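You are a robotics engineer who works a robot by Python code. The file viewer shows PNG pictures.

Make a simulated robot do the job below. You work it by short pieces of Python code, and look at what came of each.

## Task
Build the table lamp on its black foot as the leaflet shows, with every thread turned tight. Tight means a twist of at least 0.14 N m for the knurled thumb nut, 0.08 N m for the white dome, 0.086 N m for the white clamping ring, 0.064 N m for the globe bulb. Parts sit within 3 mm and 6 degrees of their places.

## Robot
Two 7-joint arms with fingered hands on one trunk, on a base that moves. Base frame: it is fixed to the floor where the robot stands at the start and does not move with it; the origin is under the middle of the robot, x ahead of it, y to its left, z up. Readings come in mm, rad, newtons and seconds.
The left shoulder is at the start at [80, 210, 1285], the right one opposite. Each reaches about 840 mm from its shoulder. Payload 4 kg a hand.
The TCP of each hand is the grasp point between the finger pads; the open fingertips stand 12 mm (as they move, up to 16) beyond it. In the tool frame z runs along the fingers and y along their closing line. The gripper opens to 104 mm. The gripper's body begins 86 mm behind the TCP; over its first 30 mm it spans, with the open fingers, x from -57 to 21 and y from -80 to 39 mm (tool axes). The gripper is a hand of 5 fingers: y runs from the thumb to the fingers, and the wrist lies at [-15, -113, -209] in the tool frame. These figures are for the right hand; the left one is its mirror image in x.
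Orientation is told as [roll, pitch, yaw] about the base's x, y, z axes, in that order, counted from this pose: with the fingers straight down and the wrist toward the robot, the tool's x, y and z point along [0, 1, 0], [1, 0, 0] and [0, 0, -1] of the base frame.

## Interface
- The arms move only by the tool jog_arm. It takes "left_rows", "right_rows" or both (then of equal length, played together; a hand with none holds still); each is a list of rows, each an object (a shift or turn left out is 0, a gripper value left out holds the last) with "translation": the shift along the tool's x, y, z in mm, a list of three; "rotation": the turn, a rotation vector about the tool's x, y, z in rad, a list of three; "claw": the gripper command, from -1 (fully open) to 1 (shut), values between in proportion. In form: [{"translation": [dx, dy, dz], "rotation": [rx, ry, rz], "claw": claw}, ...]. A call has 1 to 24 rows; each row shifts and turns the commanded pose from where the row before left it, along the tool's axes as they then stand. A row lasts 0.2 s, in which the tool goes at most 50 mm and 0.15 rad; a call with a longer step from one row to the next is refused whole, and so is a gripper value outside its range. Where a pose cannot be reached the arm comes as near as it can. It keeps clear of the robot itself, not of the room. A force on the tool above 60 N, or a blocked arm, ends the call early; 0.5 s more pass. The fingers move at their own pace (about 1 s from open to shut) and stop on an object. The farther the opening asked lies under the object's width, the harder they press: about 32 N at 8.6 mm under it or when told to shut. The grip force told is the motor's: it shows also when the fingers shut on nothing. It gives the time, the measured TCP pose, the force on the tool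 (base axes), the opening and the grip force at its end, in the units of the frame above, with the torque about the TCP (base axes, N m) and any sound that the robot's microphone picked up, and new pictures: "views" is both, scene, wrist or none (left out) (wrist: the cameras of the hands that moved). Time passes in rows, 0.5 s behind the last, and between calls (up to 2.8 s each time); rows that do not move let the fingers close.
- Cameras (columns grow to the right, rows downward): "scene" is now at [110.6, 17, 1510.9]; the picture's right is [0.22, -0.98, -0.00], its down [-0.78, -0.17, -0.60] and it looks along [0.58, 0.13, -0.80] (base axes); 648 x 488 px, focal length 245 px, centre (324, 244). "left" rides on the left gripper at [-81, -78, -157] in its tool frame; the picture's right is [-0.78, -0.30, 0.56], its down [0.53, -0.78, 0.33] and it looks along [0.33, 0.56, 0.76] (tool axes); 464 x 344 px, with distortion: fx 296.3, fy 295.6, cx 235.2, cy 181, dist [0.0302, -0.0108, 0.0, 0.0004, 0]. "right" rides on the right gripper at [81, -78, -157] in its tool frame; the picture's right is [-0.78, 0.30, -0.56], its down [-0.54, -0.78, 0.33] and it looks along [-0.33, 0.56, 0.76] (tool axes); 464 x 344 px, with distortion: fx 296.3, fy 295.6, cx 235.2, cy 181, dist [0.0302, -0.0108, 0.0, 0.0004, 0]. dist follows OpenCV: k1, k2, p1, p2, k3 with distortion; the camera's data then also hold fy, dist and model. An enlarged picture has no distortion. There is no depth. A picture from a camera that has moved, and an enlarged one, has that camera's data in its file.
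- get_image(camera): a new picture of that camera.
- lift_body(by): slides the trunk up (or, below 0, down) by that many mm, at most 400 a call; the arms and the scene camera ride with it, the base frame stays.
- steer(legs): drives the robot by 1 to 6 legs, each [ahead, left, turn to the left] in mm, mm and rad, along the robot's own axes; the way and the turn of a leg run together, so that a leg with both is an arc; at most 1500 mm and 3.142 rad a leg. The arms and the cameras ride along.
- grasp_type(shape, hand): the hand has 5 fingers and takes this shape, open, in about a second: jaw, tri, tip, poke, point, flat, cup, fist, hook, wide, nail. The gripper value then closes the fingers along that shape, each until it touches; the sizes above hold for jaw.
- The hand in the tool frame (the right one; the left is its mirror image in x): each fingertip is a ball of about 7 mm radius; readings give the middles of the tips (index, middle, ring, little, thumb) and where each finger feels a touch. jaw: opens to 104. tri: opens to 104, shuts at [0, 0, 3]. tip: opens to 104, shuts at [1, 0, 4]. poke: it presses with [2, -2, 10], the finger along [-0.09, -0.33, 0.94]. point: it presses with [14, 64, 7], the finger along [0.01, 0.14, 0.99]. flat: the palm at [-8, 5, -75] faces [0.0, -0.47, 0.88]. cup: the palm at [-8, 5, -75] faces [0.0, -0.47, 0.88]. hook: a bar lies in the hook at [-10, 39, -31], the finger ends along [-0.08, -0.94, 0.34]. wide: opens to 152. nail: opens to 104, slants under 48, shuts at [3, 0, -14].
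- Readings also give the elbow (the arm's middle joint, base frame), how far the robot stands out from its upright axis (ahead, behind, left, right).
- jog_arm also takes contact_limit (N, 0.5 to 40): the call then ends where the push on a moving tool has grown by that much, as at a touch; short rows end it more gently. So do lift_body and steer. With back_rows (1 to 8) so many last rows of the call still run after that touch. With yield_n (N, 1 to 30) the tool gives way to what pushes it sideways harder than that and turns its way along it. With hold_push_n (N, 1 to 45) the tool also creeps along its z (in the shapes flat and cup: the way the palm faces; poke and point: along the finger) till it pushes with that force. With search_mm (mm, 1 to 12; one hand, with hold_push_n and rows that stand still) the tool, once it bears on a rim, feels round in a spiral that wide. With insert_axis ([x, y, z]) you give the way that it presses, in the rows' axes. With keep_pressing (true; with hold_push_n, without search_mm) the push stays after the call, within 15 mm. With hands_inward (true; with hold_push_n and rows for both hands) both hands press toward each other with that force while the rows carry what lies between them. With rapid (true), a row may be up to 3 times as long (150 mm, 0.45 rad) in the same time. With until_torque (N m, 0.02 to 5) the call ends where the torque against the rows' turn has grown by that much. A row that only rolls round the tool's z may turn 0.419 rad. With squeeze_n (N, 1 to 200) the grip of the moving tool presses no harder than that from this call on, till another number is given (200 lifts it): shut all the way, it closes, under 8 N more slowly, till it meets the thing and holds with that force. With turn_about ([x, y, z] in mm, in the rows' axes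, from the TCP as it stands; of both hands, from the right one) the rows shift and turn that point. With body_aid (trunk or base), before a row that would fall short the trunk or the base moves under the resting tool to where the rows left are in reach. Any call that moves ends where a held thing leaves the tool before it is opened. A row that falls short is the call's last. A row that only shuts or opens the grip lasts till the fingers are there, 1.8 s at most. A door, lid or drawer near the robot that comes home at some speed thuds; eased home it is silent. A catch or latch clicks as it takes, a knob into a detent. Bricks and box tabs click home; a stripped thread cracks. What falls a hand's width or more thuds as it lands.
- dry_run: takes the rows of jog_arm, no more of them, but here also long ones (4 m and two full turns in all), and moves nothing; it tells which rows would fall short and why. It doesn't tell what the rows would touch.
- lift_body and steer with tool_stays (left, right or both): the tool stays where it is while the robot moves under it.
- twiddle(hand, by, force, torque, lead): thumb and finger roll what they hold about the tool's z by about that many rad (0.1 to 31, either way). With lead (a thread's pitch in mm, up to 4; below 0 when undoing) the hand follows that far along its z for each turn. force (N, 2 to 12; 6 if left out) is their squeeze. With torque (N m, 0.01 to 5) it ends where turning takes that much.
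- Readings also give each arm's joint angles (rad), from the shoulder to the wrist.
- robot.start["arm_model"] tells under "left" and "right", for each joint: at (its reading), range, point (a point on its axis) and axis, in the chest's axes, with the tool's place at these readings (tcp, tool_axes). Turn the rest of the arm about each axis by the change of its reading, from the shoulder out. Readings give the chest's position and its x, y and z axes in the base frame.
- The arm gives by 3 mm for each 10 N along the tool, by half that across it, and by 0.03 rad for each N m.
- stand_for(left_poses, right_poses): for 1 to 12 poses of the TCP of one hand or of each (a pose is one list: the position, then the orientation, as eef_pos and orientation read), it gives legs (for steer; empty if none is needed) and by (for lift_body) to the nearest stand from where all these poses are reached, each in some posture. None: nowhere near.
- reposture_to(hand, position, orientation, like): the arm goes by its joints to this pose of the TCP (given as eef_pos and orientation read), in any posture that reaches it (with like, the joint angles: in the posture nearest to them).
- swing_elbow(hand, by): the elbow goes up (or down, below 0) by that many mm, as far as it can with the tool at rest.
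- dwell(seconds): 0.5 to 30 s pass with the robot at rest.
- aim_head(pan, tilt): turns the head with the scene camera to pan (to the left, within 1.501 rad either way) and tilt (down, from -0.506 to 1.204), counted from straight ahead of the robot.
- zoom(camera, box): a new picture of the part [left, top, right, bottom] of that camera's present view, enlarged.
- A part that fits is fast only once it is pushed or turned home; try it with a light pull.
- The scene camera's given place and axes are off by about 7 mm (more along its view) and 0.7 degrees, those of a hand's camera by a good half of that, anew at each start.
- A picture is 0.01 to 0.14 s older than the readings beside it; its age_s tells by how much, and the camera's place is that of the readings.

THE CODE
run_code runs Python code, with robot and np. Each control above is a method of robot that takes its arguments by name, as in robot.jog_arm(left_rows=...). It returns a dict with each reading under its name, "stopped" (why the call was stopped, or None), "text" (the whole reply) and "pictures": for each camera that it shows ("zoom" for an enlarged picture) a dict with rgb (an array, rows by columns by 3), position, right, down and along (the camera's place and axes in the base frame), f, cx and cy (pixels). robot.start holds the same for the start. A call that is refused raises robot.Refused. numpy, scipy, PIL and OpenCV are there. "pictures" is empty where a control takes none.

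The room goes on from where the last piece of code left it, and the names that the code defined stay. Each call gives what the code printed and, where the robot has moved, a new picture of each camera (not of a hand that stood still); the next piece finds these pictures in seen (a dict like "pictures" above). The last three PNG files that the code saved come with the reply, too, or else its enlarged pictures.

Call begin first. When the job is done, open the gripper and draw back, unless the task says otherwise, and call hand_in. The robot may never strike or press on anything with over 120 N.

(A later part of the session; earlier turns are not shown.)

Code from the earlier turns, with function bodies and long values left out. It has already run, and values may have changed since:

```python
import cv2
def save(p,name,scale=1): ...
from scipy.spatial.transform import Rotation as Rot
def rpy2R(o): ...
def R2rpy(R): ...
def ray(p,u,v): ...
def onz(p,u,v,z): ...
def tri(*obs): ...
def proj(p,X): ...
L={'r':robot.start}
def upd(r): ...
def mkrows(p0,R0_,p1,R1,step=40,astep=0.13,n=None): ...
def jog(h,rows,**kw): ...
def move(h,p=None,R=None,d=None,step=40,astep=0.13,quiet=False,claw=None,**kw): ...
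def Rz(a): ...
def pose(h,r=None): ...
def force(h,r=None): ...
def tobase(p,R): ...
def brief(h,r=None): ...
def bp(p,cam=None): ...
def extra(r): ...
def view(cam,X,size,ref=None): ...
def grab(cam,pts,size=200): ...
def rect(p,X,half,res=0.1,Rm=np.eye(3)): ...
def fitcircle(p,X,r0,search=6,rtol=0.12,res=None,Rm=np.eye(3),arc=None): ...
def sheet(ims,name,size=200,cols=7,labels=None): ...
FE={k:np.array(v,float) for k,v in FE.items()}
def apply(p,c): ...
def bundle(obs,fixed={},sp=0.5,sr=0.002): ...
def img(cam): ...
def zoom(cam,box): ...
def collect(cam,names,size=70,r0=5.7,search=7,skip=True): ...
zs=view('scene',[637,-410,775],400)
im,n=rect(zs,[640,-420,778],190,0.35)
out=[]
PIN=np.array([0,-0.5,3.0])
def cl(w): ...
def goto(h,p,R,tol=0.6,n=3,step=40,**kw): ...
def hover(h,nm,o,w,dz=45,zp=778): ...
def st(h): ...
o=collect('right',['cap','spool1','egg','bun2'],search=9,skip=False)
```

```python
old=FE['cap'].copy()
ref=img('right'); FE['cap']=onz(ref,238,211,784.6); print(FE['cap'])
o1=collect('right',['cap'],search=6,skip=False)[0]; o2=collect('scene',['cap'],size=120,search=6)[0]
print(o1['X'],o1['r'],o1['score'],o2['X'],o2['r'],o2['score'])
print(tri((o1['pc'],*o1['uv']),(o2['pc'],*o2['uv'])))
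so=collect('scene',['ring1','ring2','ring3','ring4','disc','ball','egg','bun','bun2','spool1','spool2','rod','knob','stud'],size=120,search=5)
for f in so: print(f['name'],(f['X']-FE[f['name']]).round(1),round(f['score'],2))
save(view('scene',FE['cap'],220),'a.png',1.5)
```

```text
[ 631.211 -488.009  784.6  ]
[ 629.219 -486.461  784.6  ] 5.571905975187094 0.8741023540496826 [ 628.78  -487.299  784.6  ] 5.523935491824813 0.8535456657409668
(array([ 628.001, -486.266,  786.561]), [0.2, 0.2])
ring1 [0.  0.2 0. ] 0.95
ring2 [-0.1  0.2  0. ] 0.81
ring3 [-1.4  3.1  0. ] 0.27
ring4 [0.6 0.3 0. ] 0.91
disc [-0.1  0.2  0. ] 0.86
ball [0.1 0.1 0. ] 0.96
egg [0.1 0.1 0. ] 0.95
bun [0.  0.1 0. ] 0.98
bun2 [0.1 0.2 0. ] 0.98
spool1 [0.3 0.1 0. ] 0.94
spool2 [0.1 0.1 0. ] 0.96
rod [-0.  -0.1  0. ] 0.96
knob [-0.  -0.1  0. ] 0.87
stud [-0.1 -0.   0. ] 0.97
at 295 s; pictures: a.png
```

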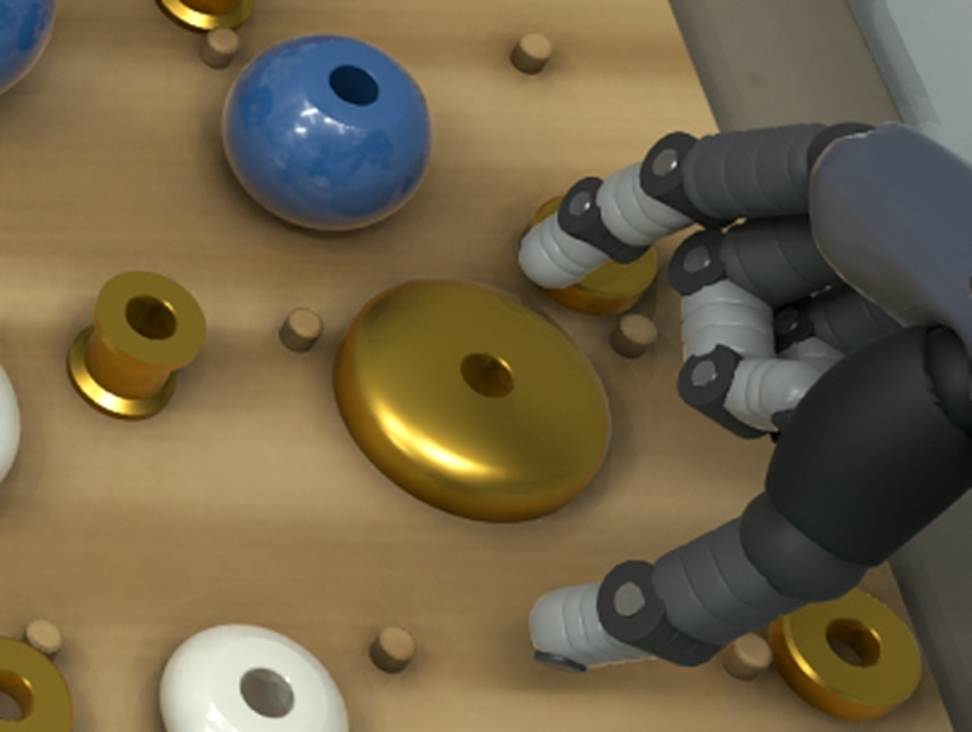

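```python
FE['cap']=np.array([628.7,-486.8,785.0])
sc=img('scene'); print('bench corner',onz(sc,500,349,757),onz(sc,449,226,757))
move('right',d=[0,0,10],quiet=True)
p,R=hover('right','cap',[0.5,0,-0.25],71,dz=25)
o1=collect('right',['cap'],search=6,skip=False)[0]; print(o1['X']-FE['cap'],o1['score'])
save(view('right',FE['cap']+[0,0,10],170),'b.png',1.6)
if o1['score']>0.7 and np.linalg.norm(o1['X']-FE['cap'])<2:
    r=move('right',p=p+[0,0,-4],R=R,step=5,contact_limit=3); extra(r)
    print(pose('right')[0]+pose('right')[1]@PIN)
save(view('scene',FE['cap'],200),'a.png',1.5)
```

```text
bench corner [ 474.81  -619.532  757.   ] [ 991.705 -649.004  757.   ]
r t 299.5 p [ 627.6 -487.7  806.6] o [ 0.503 -0.001 -0.251] F [-0.1  0.4  0.3] T [-0.01 -0.02  0.  ] open 72.7 gf 0.1 stop None
[-0.468 -0.006  0.   ] 0.9015472531318665
r t 301.2 p [ 629.7 -486.7  783.9] o [ 0.505  0.001 -0.251] F [ 0.1  1.  -0.3] T [0.   0.03 0.02] open 73.0 gf 0.1 stop stopped in row 6 (right hand): the force on the tool changed by as much as was asked; the commanded pose now lies on the row's line, as far along as the tool got
  >> right_touch: [-, -, -, -, [-5.6, -49.8, 11.3]]
  >> stopped in row 6 (right hand): the force on the tool changed by as much as was asked; the commanded pose now lies on the row's line, as far along as the tool got
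[ 629.6   -485.192  781.275]
at 301 s; pictures: scene, right, b.png, a.png
```

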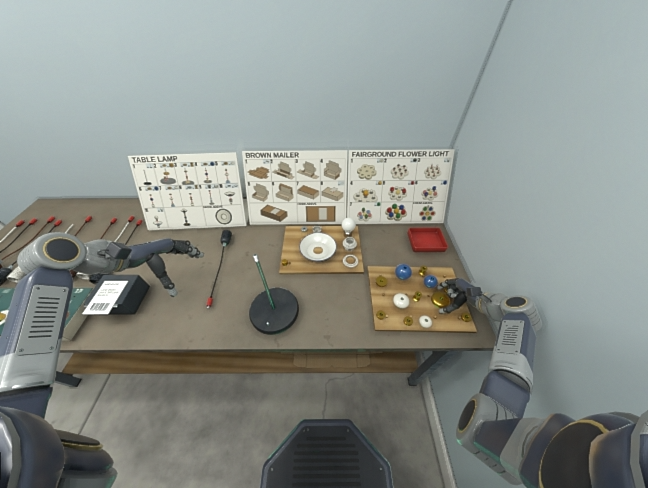

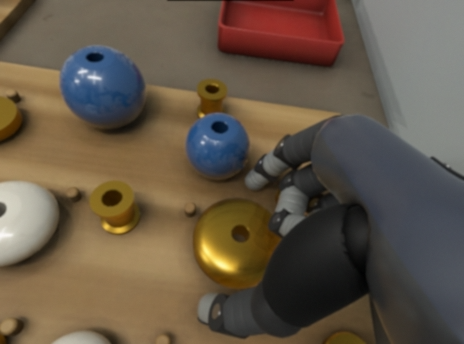

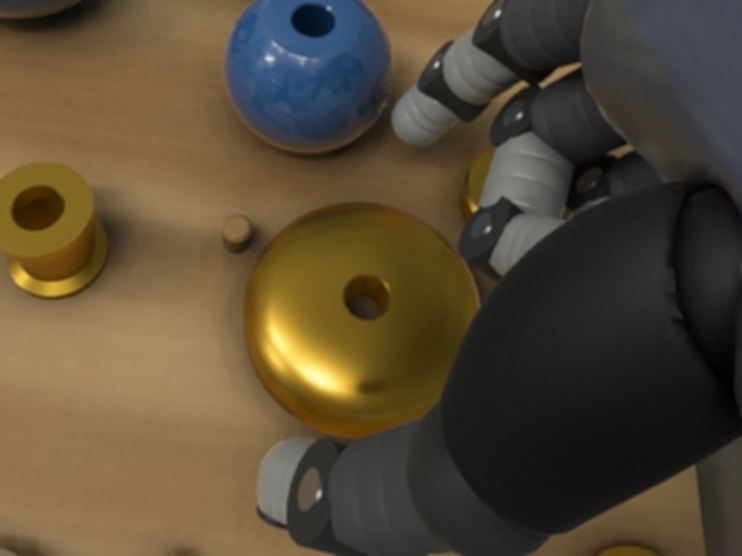

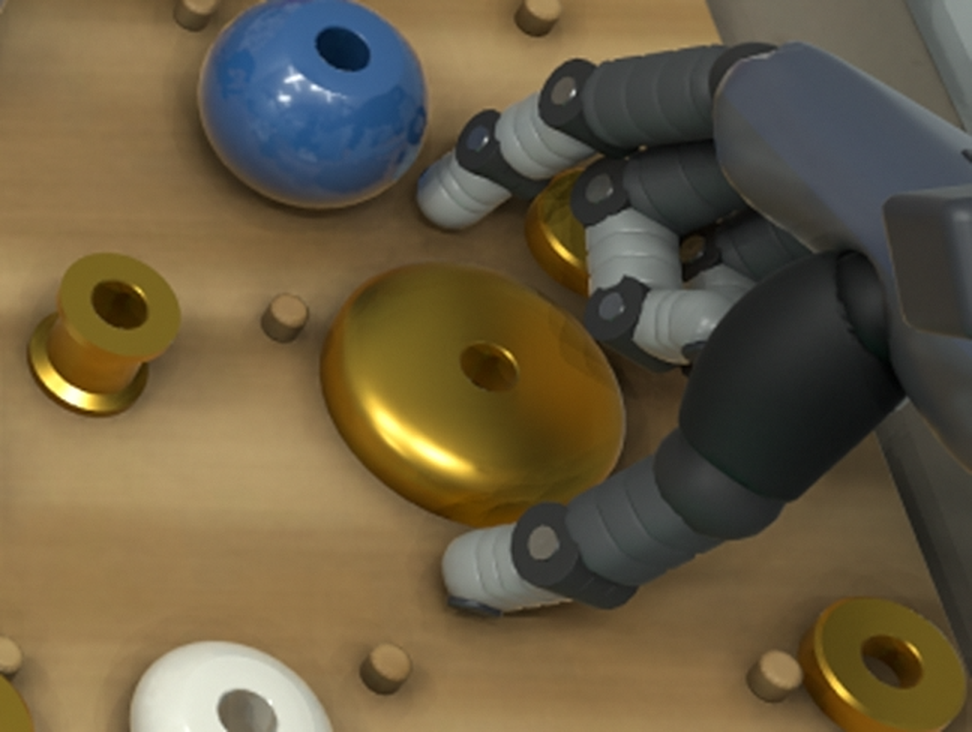

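```python
def touch(h):
    r=L['r']; print('   touch',r.get(h+'_touch'),'tips',r[h+'_fingertips'][0],r[h+'_fingertips'][4])
move('right',d=[-0.8,-1.5,0.3])
r=jog('right',[{'claw':1}],squeeze_n=15); brief('right'); touch('right'); extra(r)
r=jog('right',[{},{},{}]); brief('right'); touch('right')
G0=pose('right')
r=move('right',d=[0,0,12],step=4); touch('right'); extra(r)
upd(robot.dwell(seconds=1)); brief('right')
save(view('scene',FE['cap'],200),'a.png',1.5); save(view('right',FE['cap']+[0,0,10],120),'b.png',1.6)
```

```text
r t 301.8 p [ 628.6 -489.1  784.5] o [ 0.505  0.001 -0.251] F [ 0.  -0.1 -0.9] T [-0.02  0.01 -0.01] open 73.4 gf 0.0 stop None
r t 302.9 p [ 629.  -489.1  785. ] o [ 0.505  0.001 -0.251] F [-0.6  0.1  1.6] T [ 0.04  0.04 -0.03] open 54.9 gf 15.2 stop None
   touch [[0.2, 28.9, 5.7], None, None, None, [-2.1, -31.9, 6.5]] tips [-0.2, 33.4, 4.0] [-0.2, -35.9, 3.8]
  >> right_touch: [[0.2, 28.9, 5.7], -, -, -, [-2.1, -31.9, 6.5]]
r t 304.0 p [ 629.8 -489.9  785. ] o [ 0.505  0.001 -0.251] F [ 0.5 -0.4  2.5] T [-0.01  0.08  0.02] open 51.2 gf 4.9 stop None
   touch [[-0.8, 27.5, 5.6], None, None, None, [-1.4, -30.0, 6.5]] tips [0.0, 31.9, 3.6] [-0.3, -35.6, 2.9]
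r t 305.1 p [ 627.4 -488.5  797.8] o [ 0.505 -0.001 -0.251] F [-0.1  0.2  2.1] T [-0.02 -0.04 -0.01] open 35.2 gf 6.8 stop None
   touch [[-4.8, 21.1, 9.4], None, None, None, [-5.3, -23.6, 11.0]] tips [-0.2, 21.5, 2.5] [0.7, -22.0, 1.9]
  >> right_touch: [[-4.8, 21.1, 9.4], -, -, -, [-5.3, -23.6, 11.0]]
r t 306.1 p [ 627.2 -488.6  797.5] o [ 0.505  0.001 -0.251] F [0.1 1.1 0.4] T [ 0.02 -0.01  0.02] open 14.6 gf 0.0 stop None
at 306 s; pictures: scene, right, a.png, b.png
```

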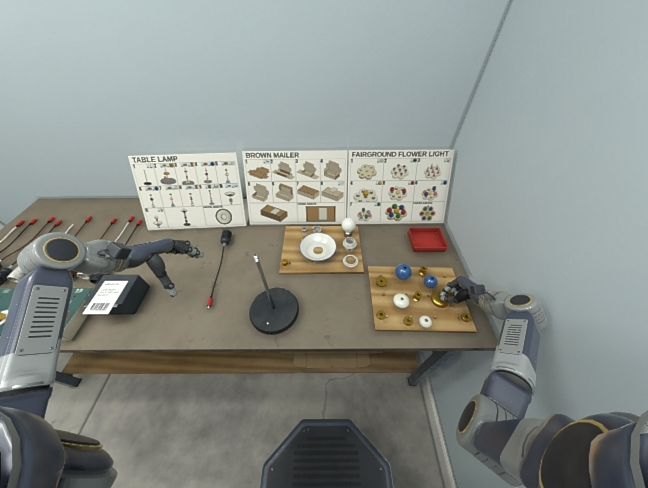

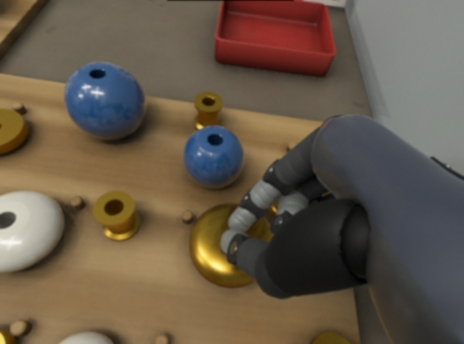

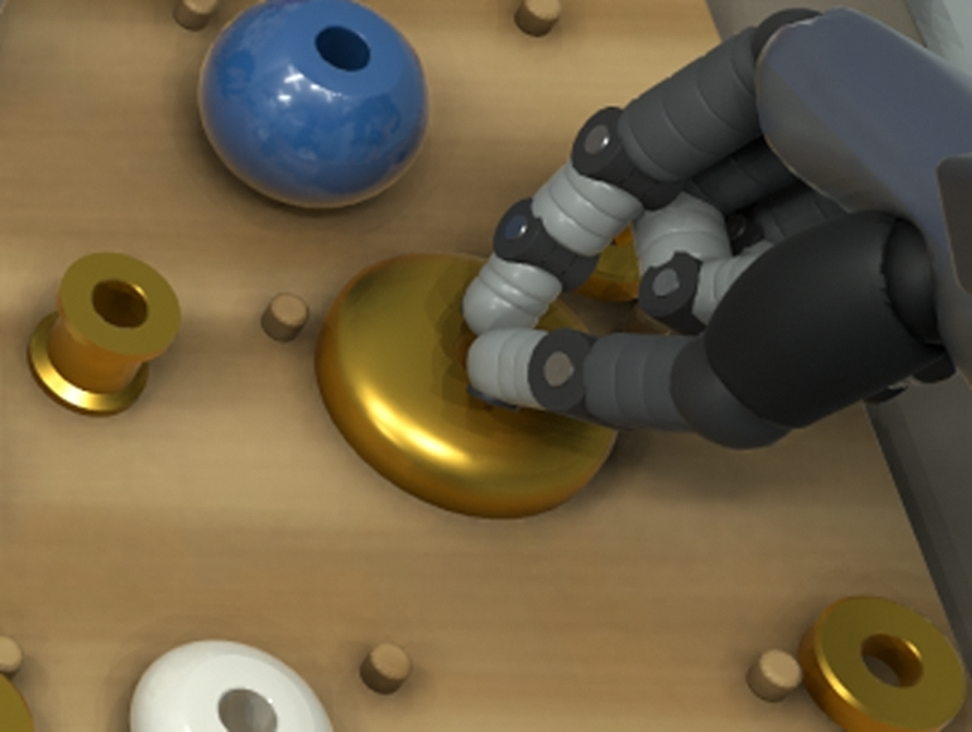

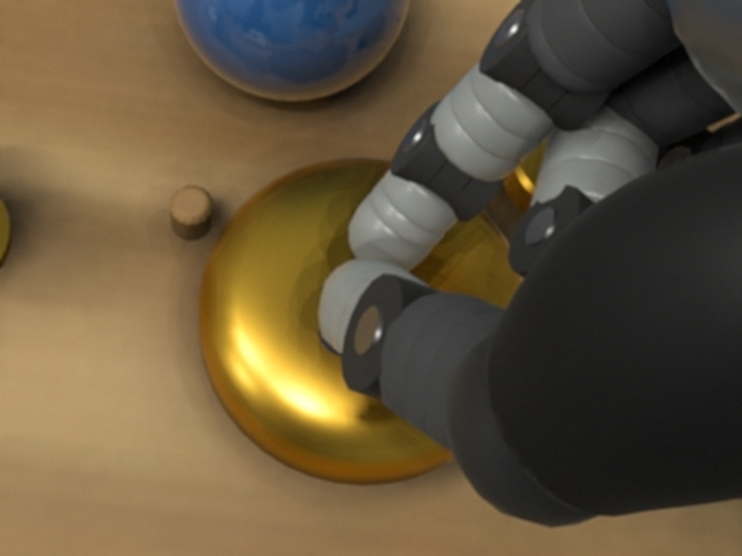

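```python
move('right',d=[0,0,15],quiet=True)
jog('right',[{'claw':cl(72)}])
p,R=hover('right','cap',[0,0,-0.28],72,dz=35)
def refit(nm,h='right',r0=5.6,search=6,wz=True):
    o1=collect(h,[nm],search=search,skip=False,r0=r0); o2=collect('scene',[nm],size=120,search=search,r0=r0)
    o=[f for f in o1+o2 if f['score']>0.7]
    for f in o1+o2: print('  ',nm,f['cam'],(f['X']-FE[nm]).round(1),'r',round(f['r'],2),'sc',round(f['score'],2))
    if not o: return False
    FE[nm]=np.mean([f['X'] for f in o],0); return True
ok=refit('cap'); print(FE['cap'])
save(view('scene',FE['cap'],200),'a.png',1.5); save(view('right',FE['cap']+[0,0,10],170),'b.png',1.6)
```

```text
r t 307.4 p [ 627.8 -490.1  807.4] o [ 0.505  0.001 -0.251] F [-0.6 -0.1  0.5] T [ 0.01 -0.02  0.03] open 0.2 gf 14.8 stop stopped in row 1 (right hand): the held thing left the tool; the commanded pose is now the measured one
r t 311.0 p [ 628.5 -486.4  816.6] o [ 0.007  0.007 -0.288] F [ 0.2 -0.7  0.3] T [0.02 0.   0.03] open 72.9 gf 0.1 stop None
   cap right [ 2.2 -1.1  0. ] r 5.45 sc 0.82
   cap scene [2.1 0.  0. ] r 5.49 sc 0.68
[ 630.866 -487.868  785.   ]
at 311 s; pictures: scene, right, a.png, b.png
```

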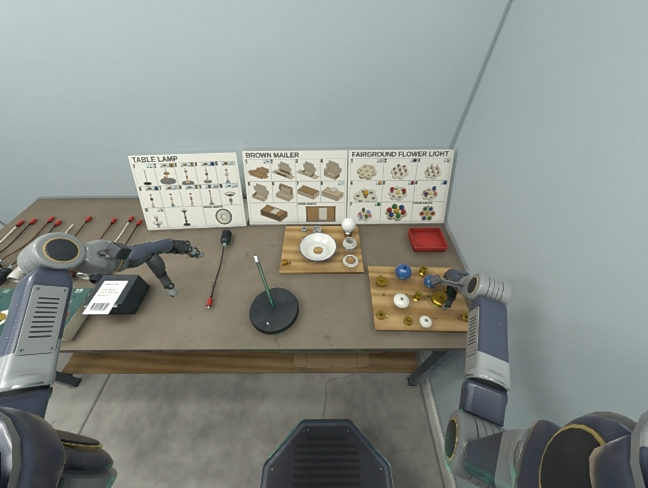

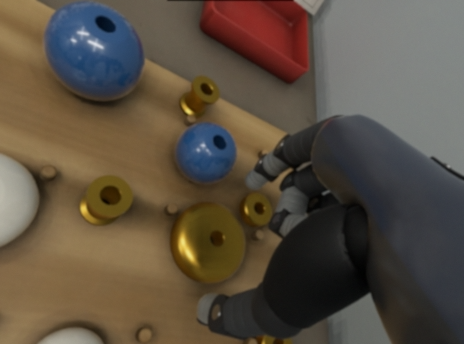

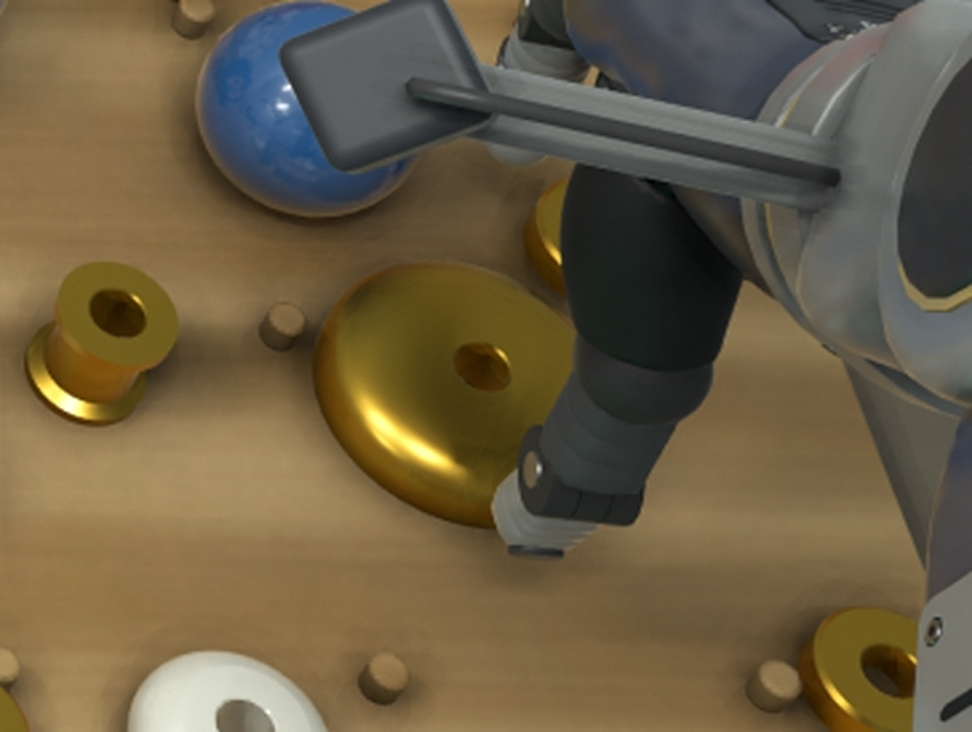

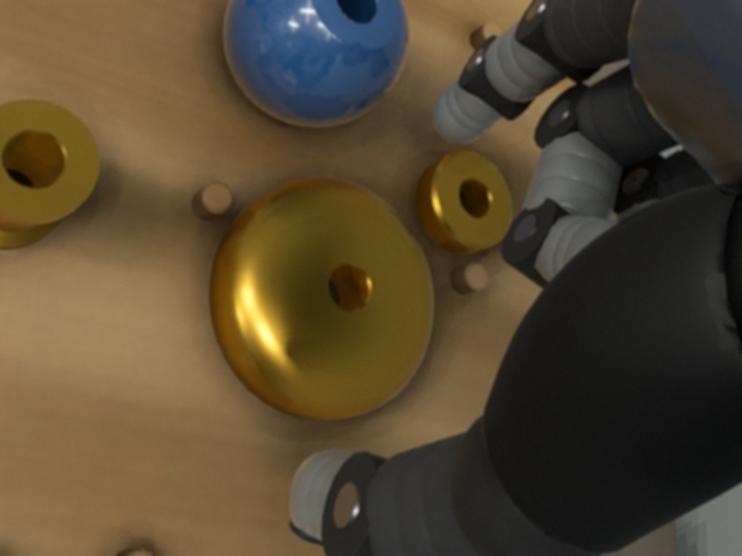

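```python
FE['cap']=np.array([630.8,-487.3,785.0])
R=rpy2R([0,0,-0.28]); p=np.array([630.8,-487.3,778])-R@PIN
goto('right',p+[0,0,14],R); brief('right')
r=move('right',p=p+[0,0,-4],R=R,step=3,contact_limit=3); touch('right')
r=jog('right',[{'claw':1}],squeeze_n=10,hold_push_n=3); brief('right'); touch('right'); extra(r)
r=jog('right',[{},{},{}]); brief('right'); touch('right')
r=move('right',d=[0,0,6],step=3); touch('right')
upd(robot.dwell(seconds=1)); brief('right')
save(view('scene',FE['cap'],200),'a.png',1.5); save(view('right',FE['cap']+[0,0,10],120),'b.png',1.6)
```

```text
r t 312.7 p [ 631.3 -487.1  793.6] o [-0.004 -0.002 -0.278] F [0.4 0.1 0.3] T [-0.01  0.    0.01] open 72.9 gf 0.1 stop None
r t 314.5 p [ 631.  -485.9  782.8] o [ 0.004  0.002 -0.283] F [-0.6  0.5  0.7] T [ 0.   -0.04  0.05] open 72.8 gf 0.1 stop stopped in row 6 (right hand): the force on the tool changed by as much as was asked; the commanded pose now lies on the row's line, as far along as the tool got
   touch [[3.6, 49.6, 11.1], None, None, None, None] tips [-0.2, 43.7, 4.4] [0.0, -45.3, 2.5]
r t 316.2 p [ 630.  -487.3  783.9] o [ 0.004  0.002 -0.283] F [-0.5 -0.1  2.9] T [-0.   -0.1   0.08] open 52.7 gf 10.1 stop None
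   touch [[1.0, 31.9, 6.2], None, None, None, [-1.0, -26.3, 4.4]] tips [-0.6, 35.9, 3.7] [0.2, -33.3, 2.3]
  >> right_touch: [[1.0, 31.9, 6.2], -, -, -, [-1.0, -26.3, 4.4]]
r t 317.2 p [ 630.  -487.1  783.9] o [ 0.004  0.002 -0.283] F [ 0.2 -0.8  3.3] T [-0.01 -0.09  0.04] open 52.4 gf 9.9 stop None
   touch [[1.2, 32.0, 5.8], None, None, None, [-1.3, -26.7, 4.6]] tips [-0.6, 35.9, 3.7] [0.2, -33.3, 2.3]
r t 317.9 p [ 629.3 -487.1  787.8] o [ 0.002  0.005 -0.284] F [0.5 0.8 0. ] T [0.   0.01 0.01] open 52.4 gf 10.2 stop None
   touch [[-0.7, 30.2, 3.7], None, None, None, [-1.2, -28.2, 3.9]] tips [0.0, 33.8, 3.6] [0.2, -33.3, 2.3]
r t 318.9 p [ 629.6 -487.1  787.8] o [ 0.002  0.005 -0.284] F [ 0.8  0.2 -0.1] T [-0.04  0.02  0.02] open 52.4 gf 9.5 stop None
at 319 s; pictures: scene, right, a.png, b.png
```

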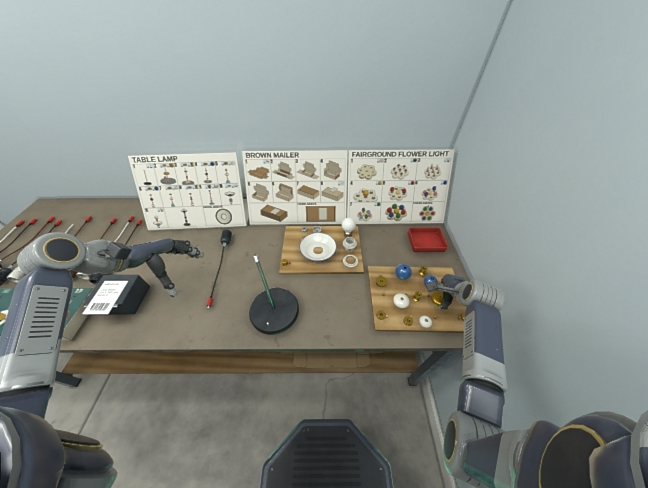

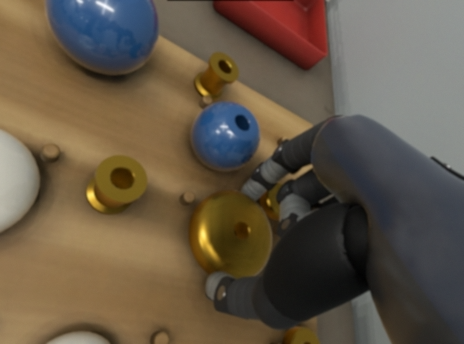

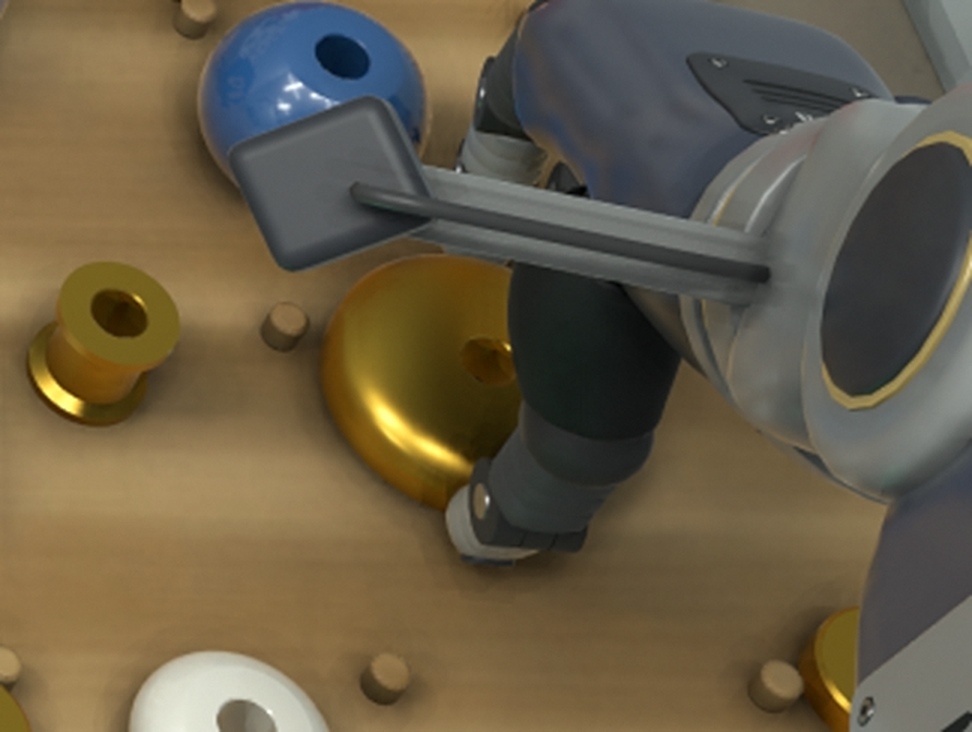

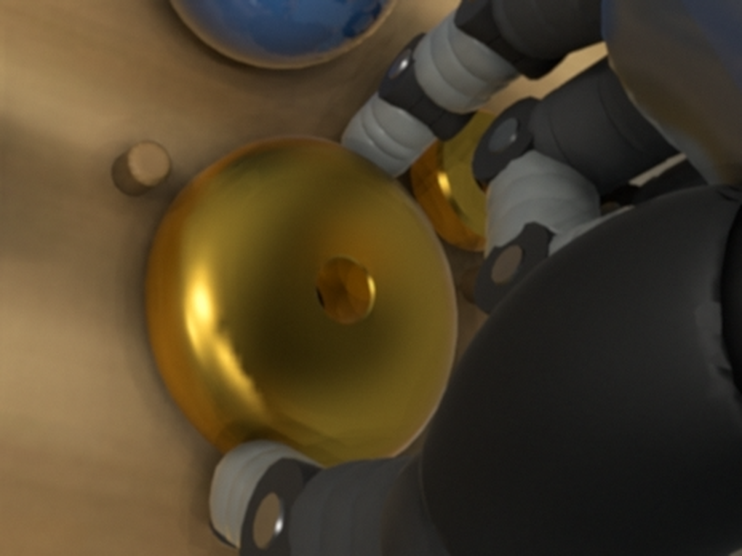

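```python
def heldview(h,size=110,off=[0,0,0]):
    p,R=pose(h); return view(h,p+R@PIN+off,size)
a=heldview('right')
r=move('right',d=[0,0,10],step=4); touch('right')
upd(robot.dwell(seconds=3)); brief('right'); touch('right')
b=heldview('right')
save(np.hstack([a['rgb'],b['rgb']]),'b.png',1.5)
save(view('scene',FE['cap'],200),'a.png',1.5)
```

```text
r t 319.8 p [ 629.6 -486.7  797.7] o [ 0.002  0.005 -0.284] F [ 1.  -0.3 -0.8] T [ 0.01 -0.   -0.01] open 52.4 gf 9.9 stop None
   touch [[-0.1, 30.1, 4.2], None, None, None, [-0.9, -27.9, 4.4]] tips [0.0, 33.8, 3.6] [0.2, -33.3, 2.3]
r t 322.8 p [ 629.5 -486.6  797.5] o [ 0.002  0.005 -0.284] F [-0.4 -0.4  0. ] T [0.   0.   0.01] open 52.4 gf 10.0 stop None
   touch [[-0.7, 29.8, 3.8], None, None, None, [-1.0, -27.3, 3.8]] tips [0.0, 33.8, 3.6] [0.2, -33.3, 2.3]
at 323 s; pictures: scene, right, b.png, a.png
```

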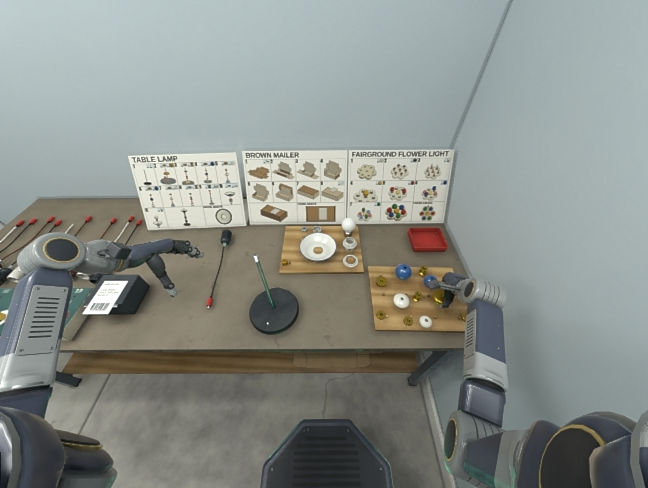

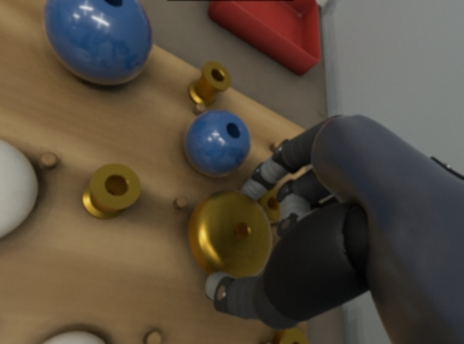

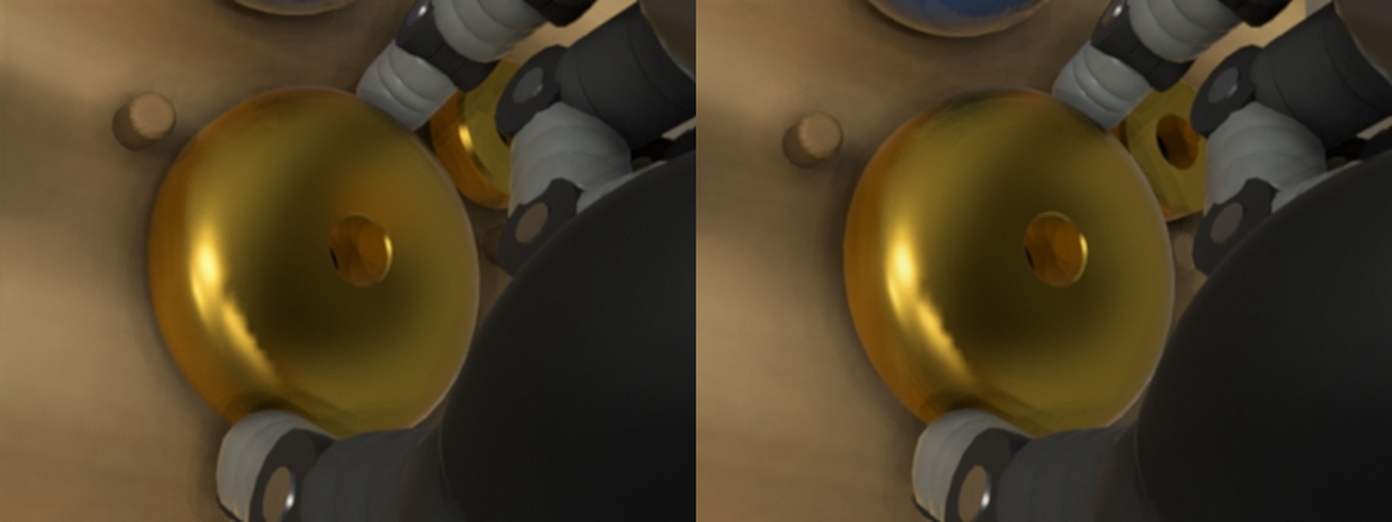

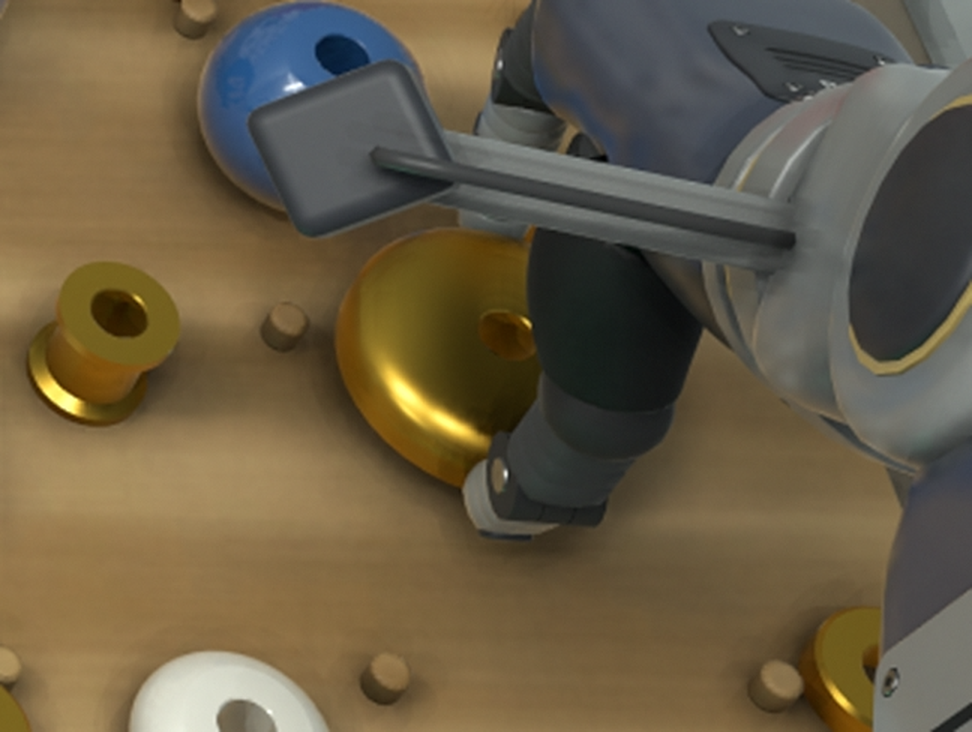

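```python
R=rpy2R([0,0,-0.28])
move('right',p=[630,-487,830],R=R,step=10)
move('right',p=[579,-281,830],R=R,step=20)
goto('right',[578.8,-281.2,802],R,step=10); brief('right'); touch('right')
r=move('right',d=[0,0,-14],step=2,contact_limit=2); touch('right')
save(heldview('right'),'b.png',1.5); save(view('scene',FE['ring1'],200),'a.png',1.5)
```

```text
r t 324.0 p [ 630.5 -487.1  830.2] o [ 0.001  0.003 -0.274] F [-0.2  0.6 -0.5] T [ 0.   -0.01  0.02] open 52.4 gf 10.2 stop None
r t 326.8 p [ 578.6 -282.   829.4] o [-0.001  0.002 -0.285] F [-0.1  0.2 -0.4] T [ 0.04  0.02 -0.01] open 51.7 gf 9.8 stop None
r t 328.9 p [ 577.8 -280.3  805.4] o [ 0.008  0.006 -0.276] F [-1.  -0.1  6.4] T [ 0.02  0.09 -0.01] open 34.2 gf 6.0 stop None
   touch [[1.1, 14.9, 5.2], None, None, None, [-1.8, -21.8, 10.4]] tips [0.6, 19.0, 3.2] [0.9, -19.8, 1.6]
r t 329.7 p [ 578.3 -280.2  805. ] o [ 0.005  0.009 -0.278] F [-0.5  0.   0.5] T [ 0.01 -0.02  0.02] open 24.6 gf 6.1 stop stopped in row 2 (right hand): the force on the tool changed by as much as was asked; the commanded pose now lies on the row's line, as far along as the tool got
   touch None tips [1.5, 14.0, 1.9] [0.1, -13.9, 1.3]
at 330 s; pictures: scene, right, b.png, a.png
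```

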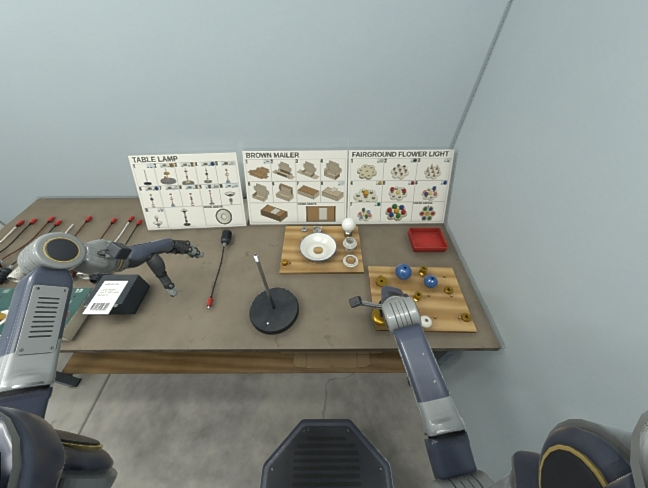

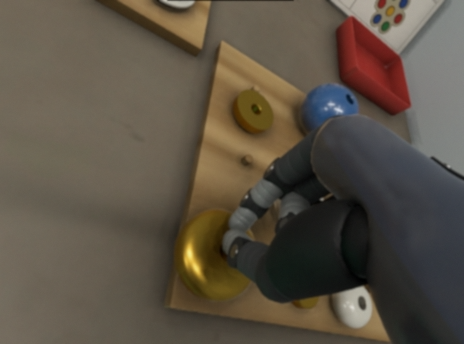

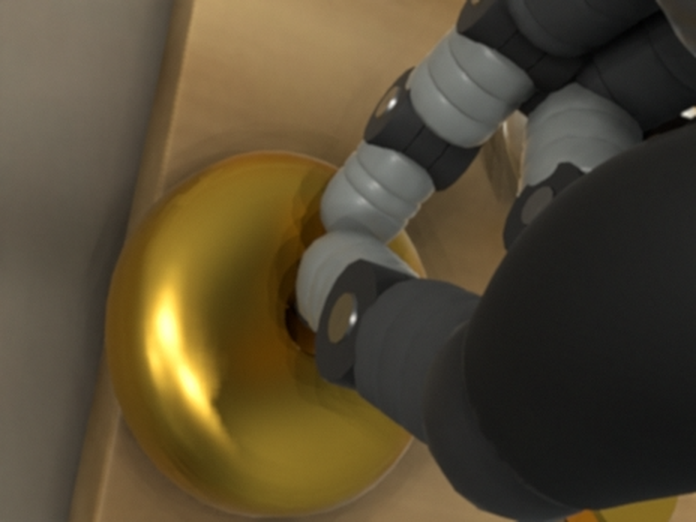

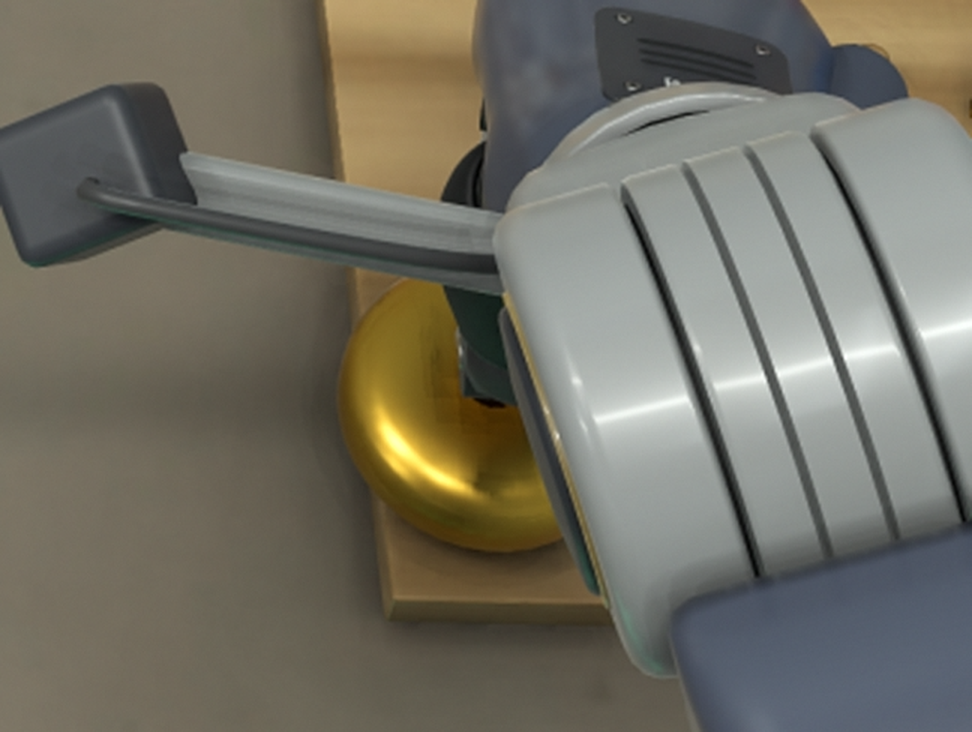

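```python
def extra(r):
    std=('time','left_','right_','trunk travel','robot x','stands out','chest','head pan','left joints allow','right joints allow','stopped in row')
    for l in r['text'].split('\n'):
        if l.strip() and not l.startswith(std): print('  >>',l)
def jog(h,rows,**kw):
    r=upd(robot.jog_arm(**{h+'_rows':rows},**kw)); extra(r); return r
move('right',d=[0,0,12],claw=cl(76),step=12); 
move('right',p=[579,-281,840],R=[0.5,0,-0.5],step=10)
FE['cap']=np.array([576,-281,794.5]); 
o1=collect('right',['cap'],search=10,skip=False)[0]; o2=collect('scene',['cap'],size=120,search=10)[0]
print(o1['X'],o1['r'],o1['score'],o2['X'],o2['r'],o2['score'])
print(tri((o1['pc'],*o1['uv']),(o2['pc'],*o2['uv'])))
save(view('right',FE['cap'],130),'b.png',1.5); save(view('scene',FE['ring1'],200),'a.png',1.5); save(view('left',FE['cap'],160),'c.png',1.5)
```

```text
r t 331.2 p [ 577.9 -280.4  817.4] o [ 0.004  0.007 -0.278] F [-0.3  0.3 -0.5] T [ 0.03 -0.05  0.02] open 82.4 gf 0.1 stop None
r t 332.6 p [ 580.  -280.4  841.4] o [ 0.496 -0.004 -0.5  ] F [0.5 0.2 0.3] T [-0.01  0.05  0.  ] open 82.4 gf 0.1 stop None
[ 568.877 -277.08   794.5  ] 5.57962973952887 0.9583712816238403 [ 569.111 -278.006  794.5  ] 5.410877743087915 0.29339754581451416
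(array([ 568.019, -276.969,  797.258]), [0.3, 0.3])
at 333 s; pictures: scene, right, b.png, a.png, c.png
```

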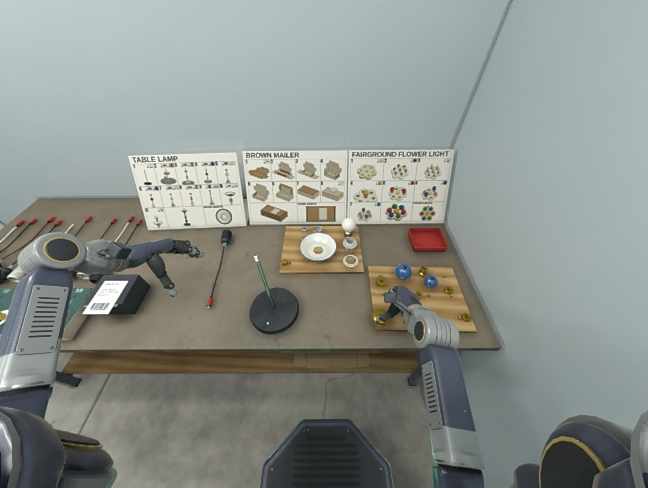

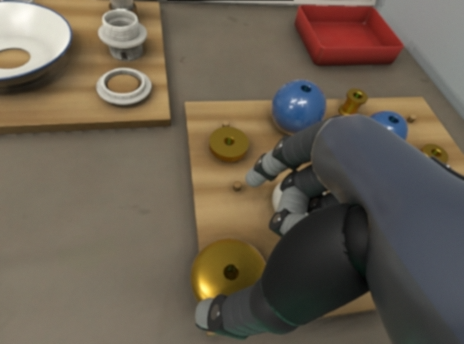

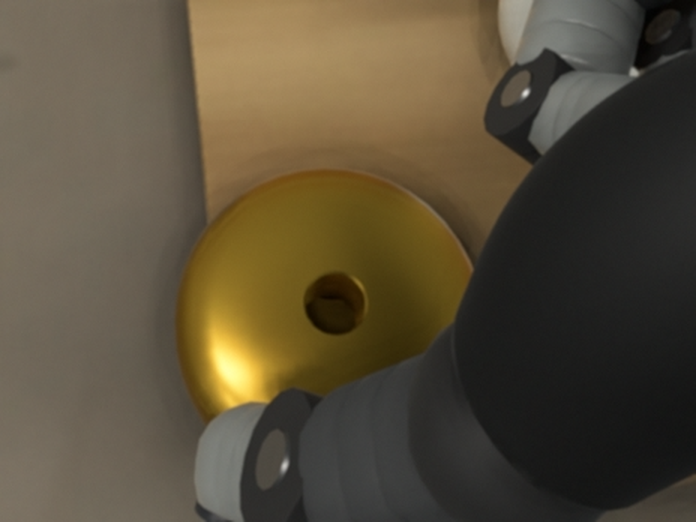

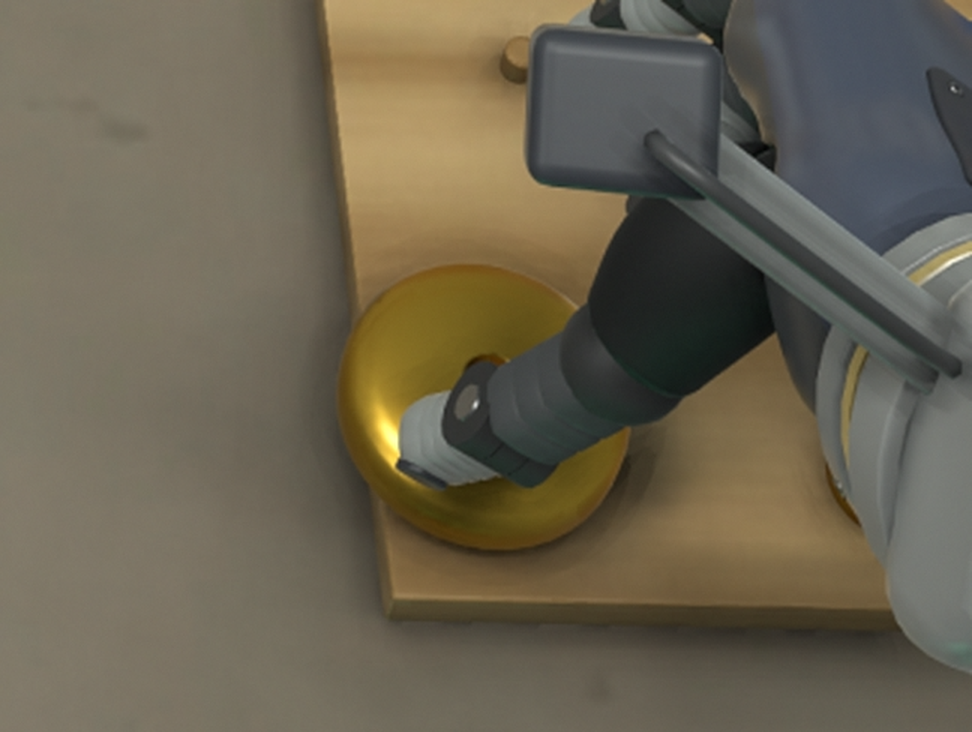

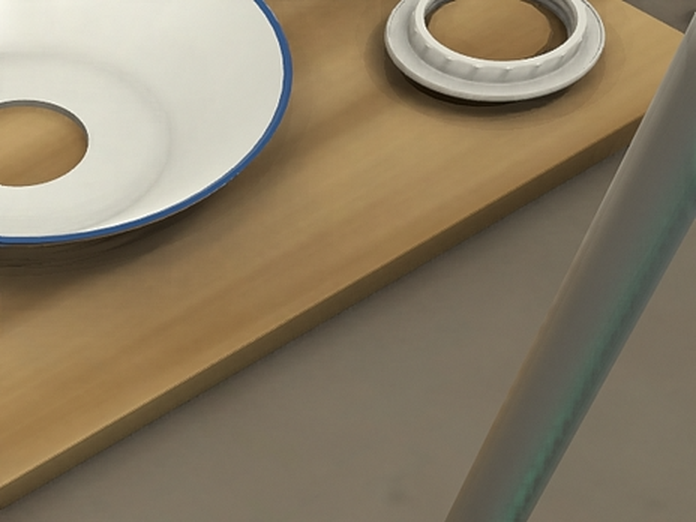

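```python
FE['cap']=np.array([568.9,-277.2,794.5])
jog('right',[{'claw':cl(72)}])
R=rpy2R([0.5,0,-0.5]); p=np.array([568.9,-277.2,783.5])-R@PIN
goto('right',p+[0,0,22],R,step=10); brief('right')
ok=refit('cap')
p=np.array([*FE['cap'][:2],783.5])-R@PIN
goto('right',p,R,step=4,contact_limit=3,tol=0.8); brief('right'); touch('right'); print(pose('right')[0]-p)
save(view('right',FE['cap'],130),'b.png',1.5); save(view('scene',FE['cap'],200),'a.png',1.5)
```

```text
r t 336.3 p [ 568.6 -278.8  809.9] o [ 0.496  0.003 -0.508] F [ 0.8  0.6 -1. ] T [-0.02 -0.01  0.01] open 77.1 gf 0.1 stop None
   cap right [-2.3 -1.4  0. ] r 5.57 sc 0.97
   cap scene [-0.  -0.8  0. ] r 5.59 sc 0.95
r t 338.3 p [ 567.7 -279.4  785.6] o [ 0.5   -0.004 -0.496] F [-0.2 -0.6  0.5] T [0.   0.01 0.01] open 77.1 gf 0.1 stop None
   touch None tips [0.0, 44.0, 4.4] [0.6, -45.2, 2.4]
[ 0.207  0.377 -0.533]
at 338 s; pictures: scene, right, b.png, a.png
```

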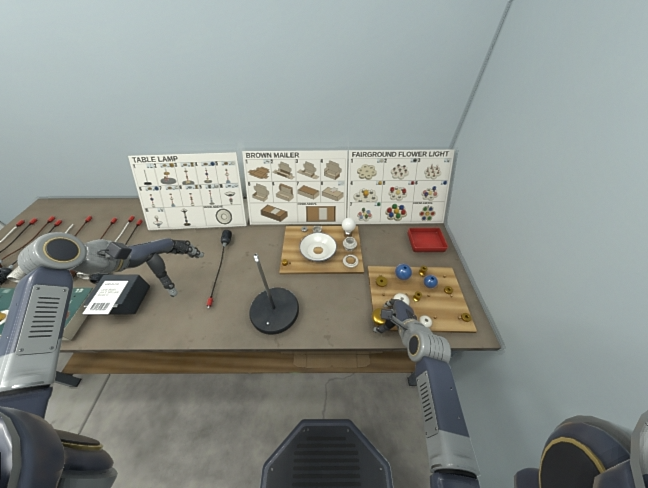

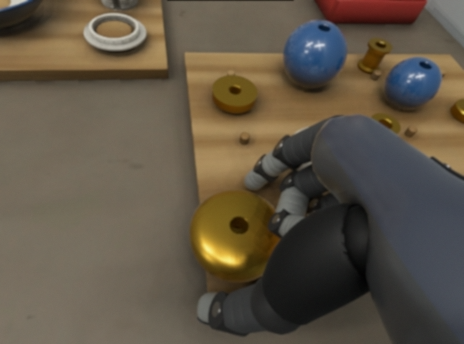

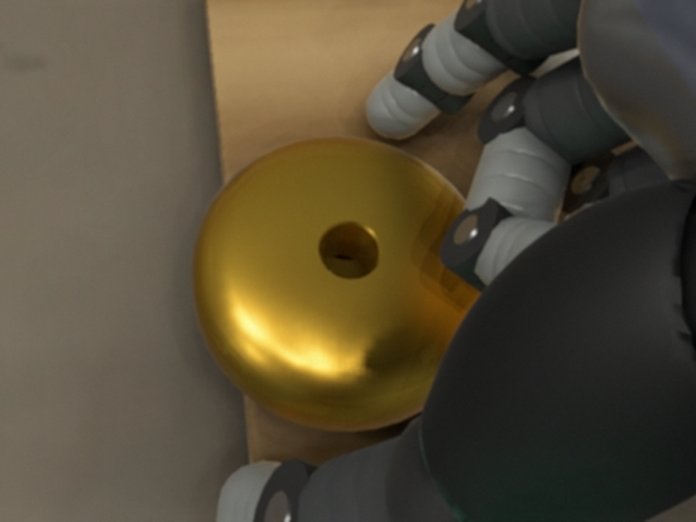

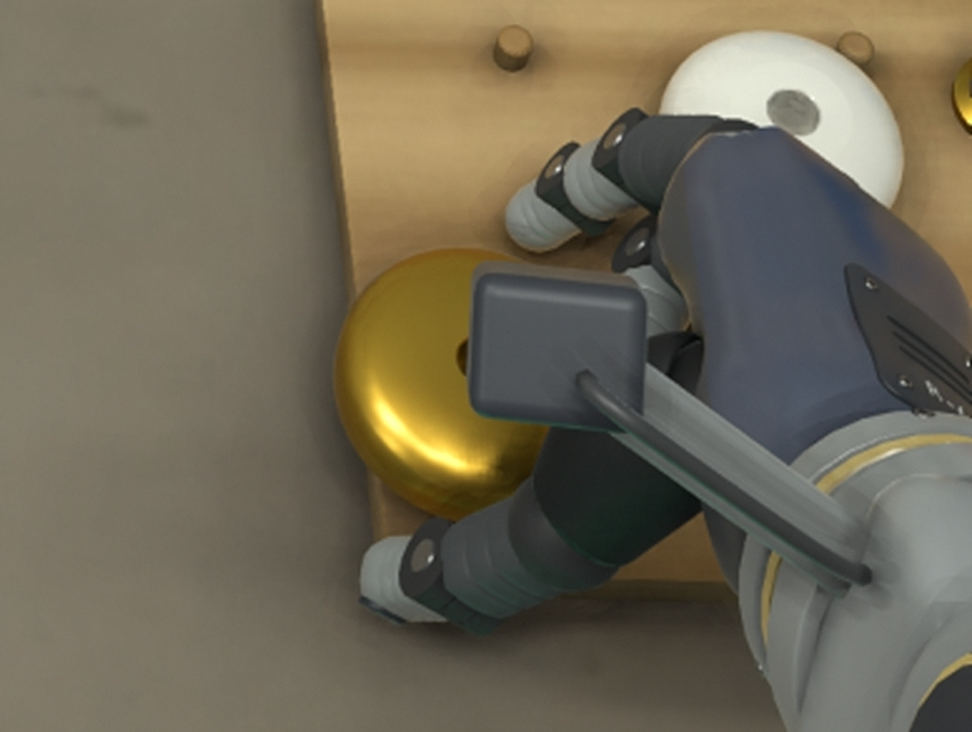

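```python
r=jog('right',[{'claw':1}],squeeze_n=12); brief('right'); touch('right')
r=jog('right',[{},{},{}]); brief('right'); touch('right')
a=heldview('right')
r=move('right',d=[0,0,8],step=4); touch('right')
upd(robot.dwell(seconds=4)); brief('right'); touch('right')
b=heldview('right')
save(np.hstack([a['rgb'],b['rgb']]),'b.png',1.5)
```

```text
r t 341.0 p [ 566.6 -280.3  785.4] o [ 0.5   -0.004 -0.496] F [ 0.3  0.4 -0.2] T [-0.02 -0.    0.04] open 51.5 gf 12.0 stop None
   touch [[-0.3, 29.5, 4.1], None, None, None, [0.5, -29.4, 2.9]] tips [-0.5, 32.3, 3.3] [0.3, -34.1, 3.3]
r t 341.7 p [ 566.8 -280.3  785.4] o [ 0.5   -0.004 -0.496] F [-0.4  0.5  0.8] T [ 0.   -0.04  0.02] open 51.5 gf 12.0 stop None
   touch [[-0.3, 28.6, 3.9], None, None, None, [-1.3, -29.2, 3.5]] tips [-0.5, 32.3, 3.3] [0.3, -34.1, 3.3]
r t 342.5 p [ 567.  -280.9  794.3] o [ 0.5   -0.004 -0.498] F [-1.  -0.2 -0.5] T [-0.03 -0.05  0.  ] open 51.5 gf 12.6 stop None
   touch [[-0.2, 29.3, 3.7], None, None, None, [-0.1, -28.2, 3.2]] tips [-0.5, 32.3, 3.3] [0.3, -34.1, 3.3]
r t 346.5 p [ 567.  -280.9  794.2] o [ 0.5   -0.004 -0.496] F [-0.1  0.3 -1.3] T [-0.03 -0.02  0.02] open 51.5 gf 12.2 stop None
   touch [[-0.2, 29.3, 4.6], None, None, None, [-0.2, -29.7, 3.0]] tips [-0.5, 32.3, 3.3] [0.3, -34.1, 3.3]
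at 347 s; pictures: scene, right, b.png
```

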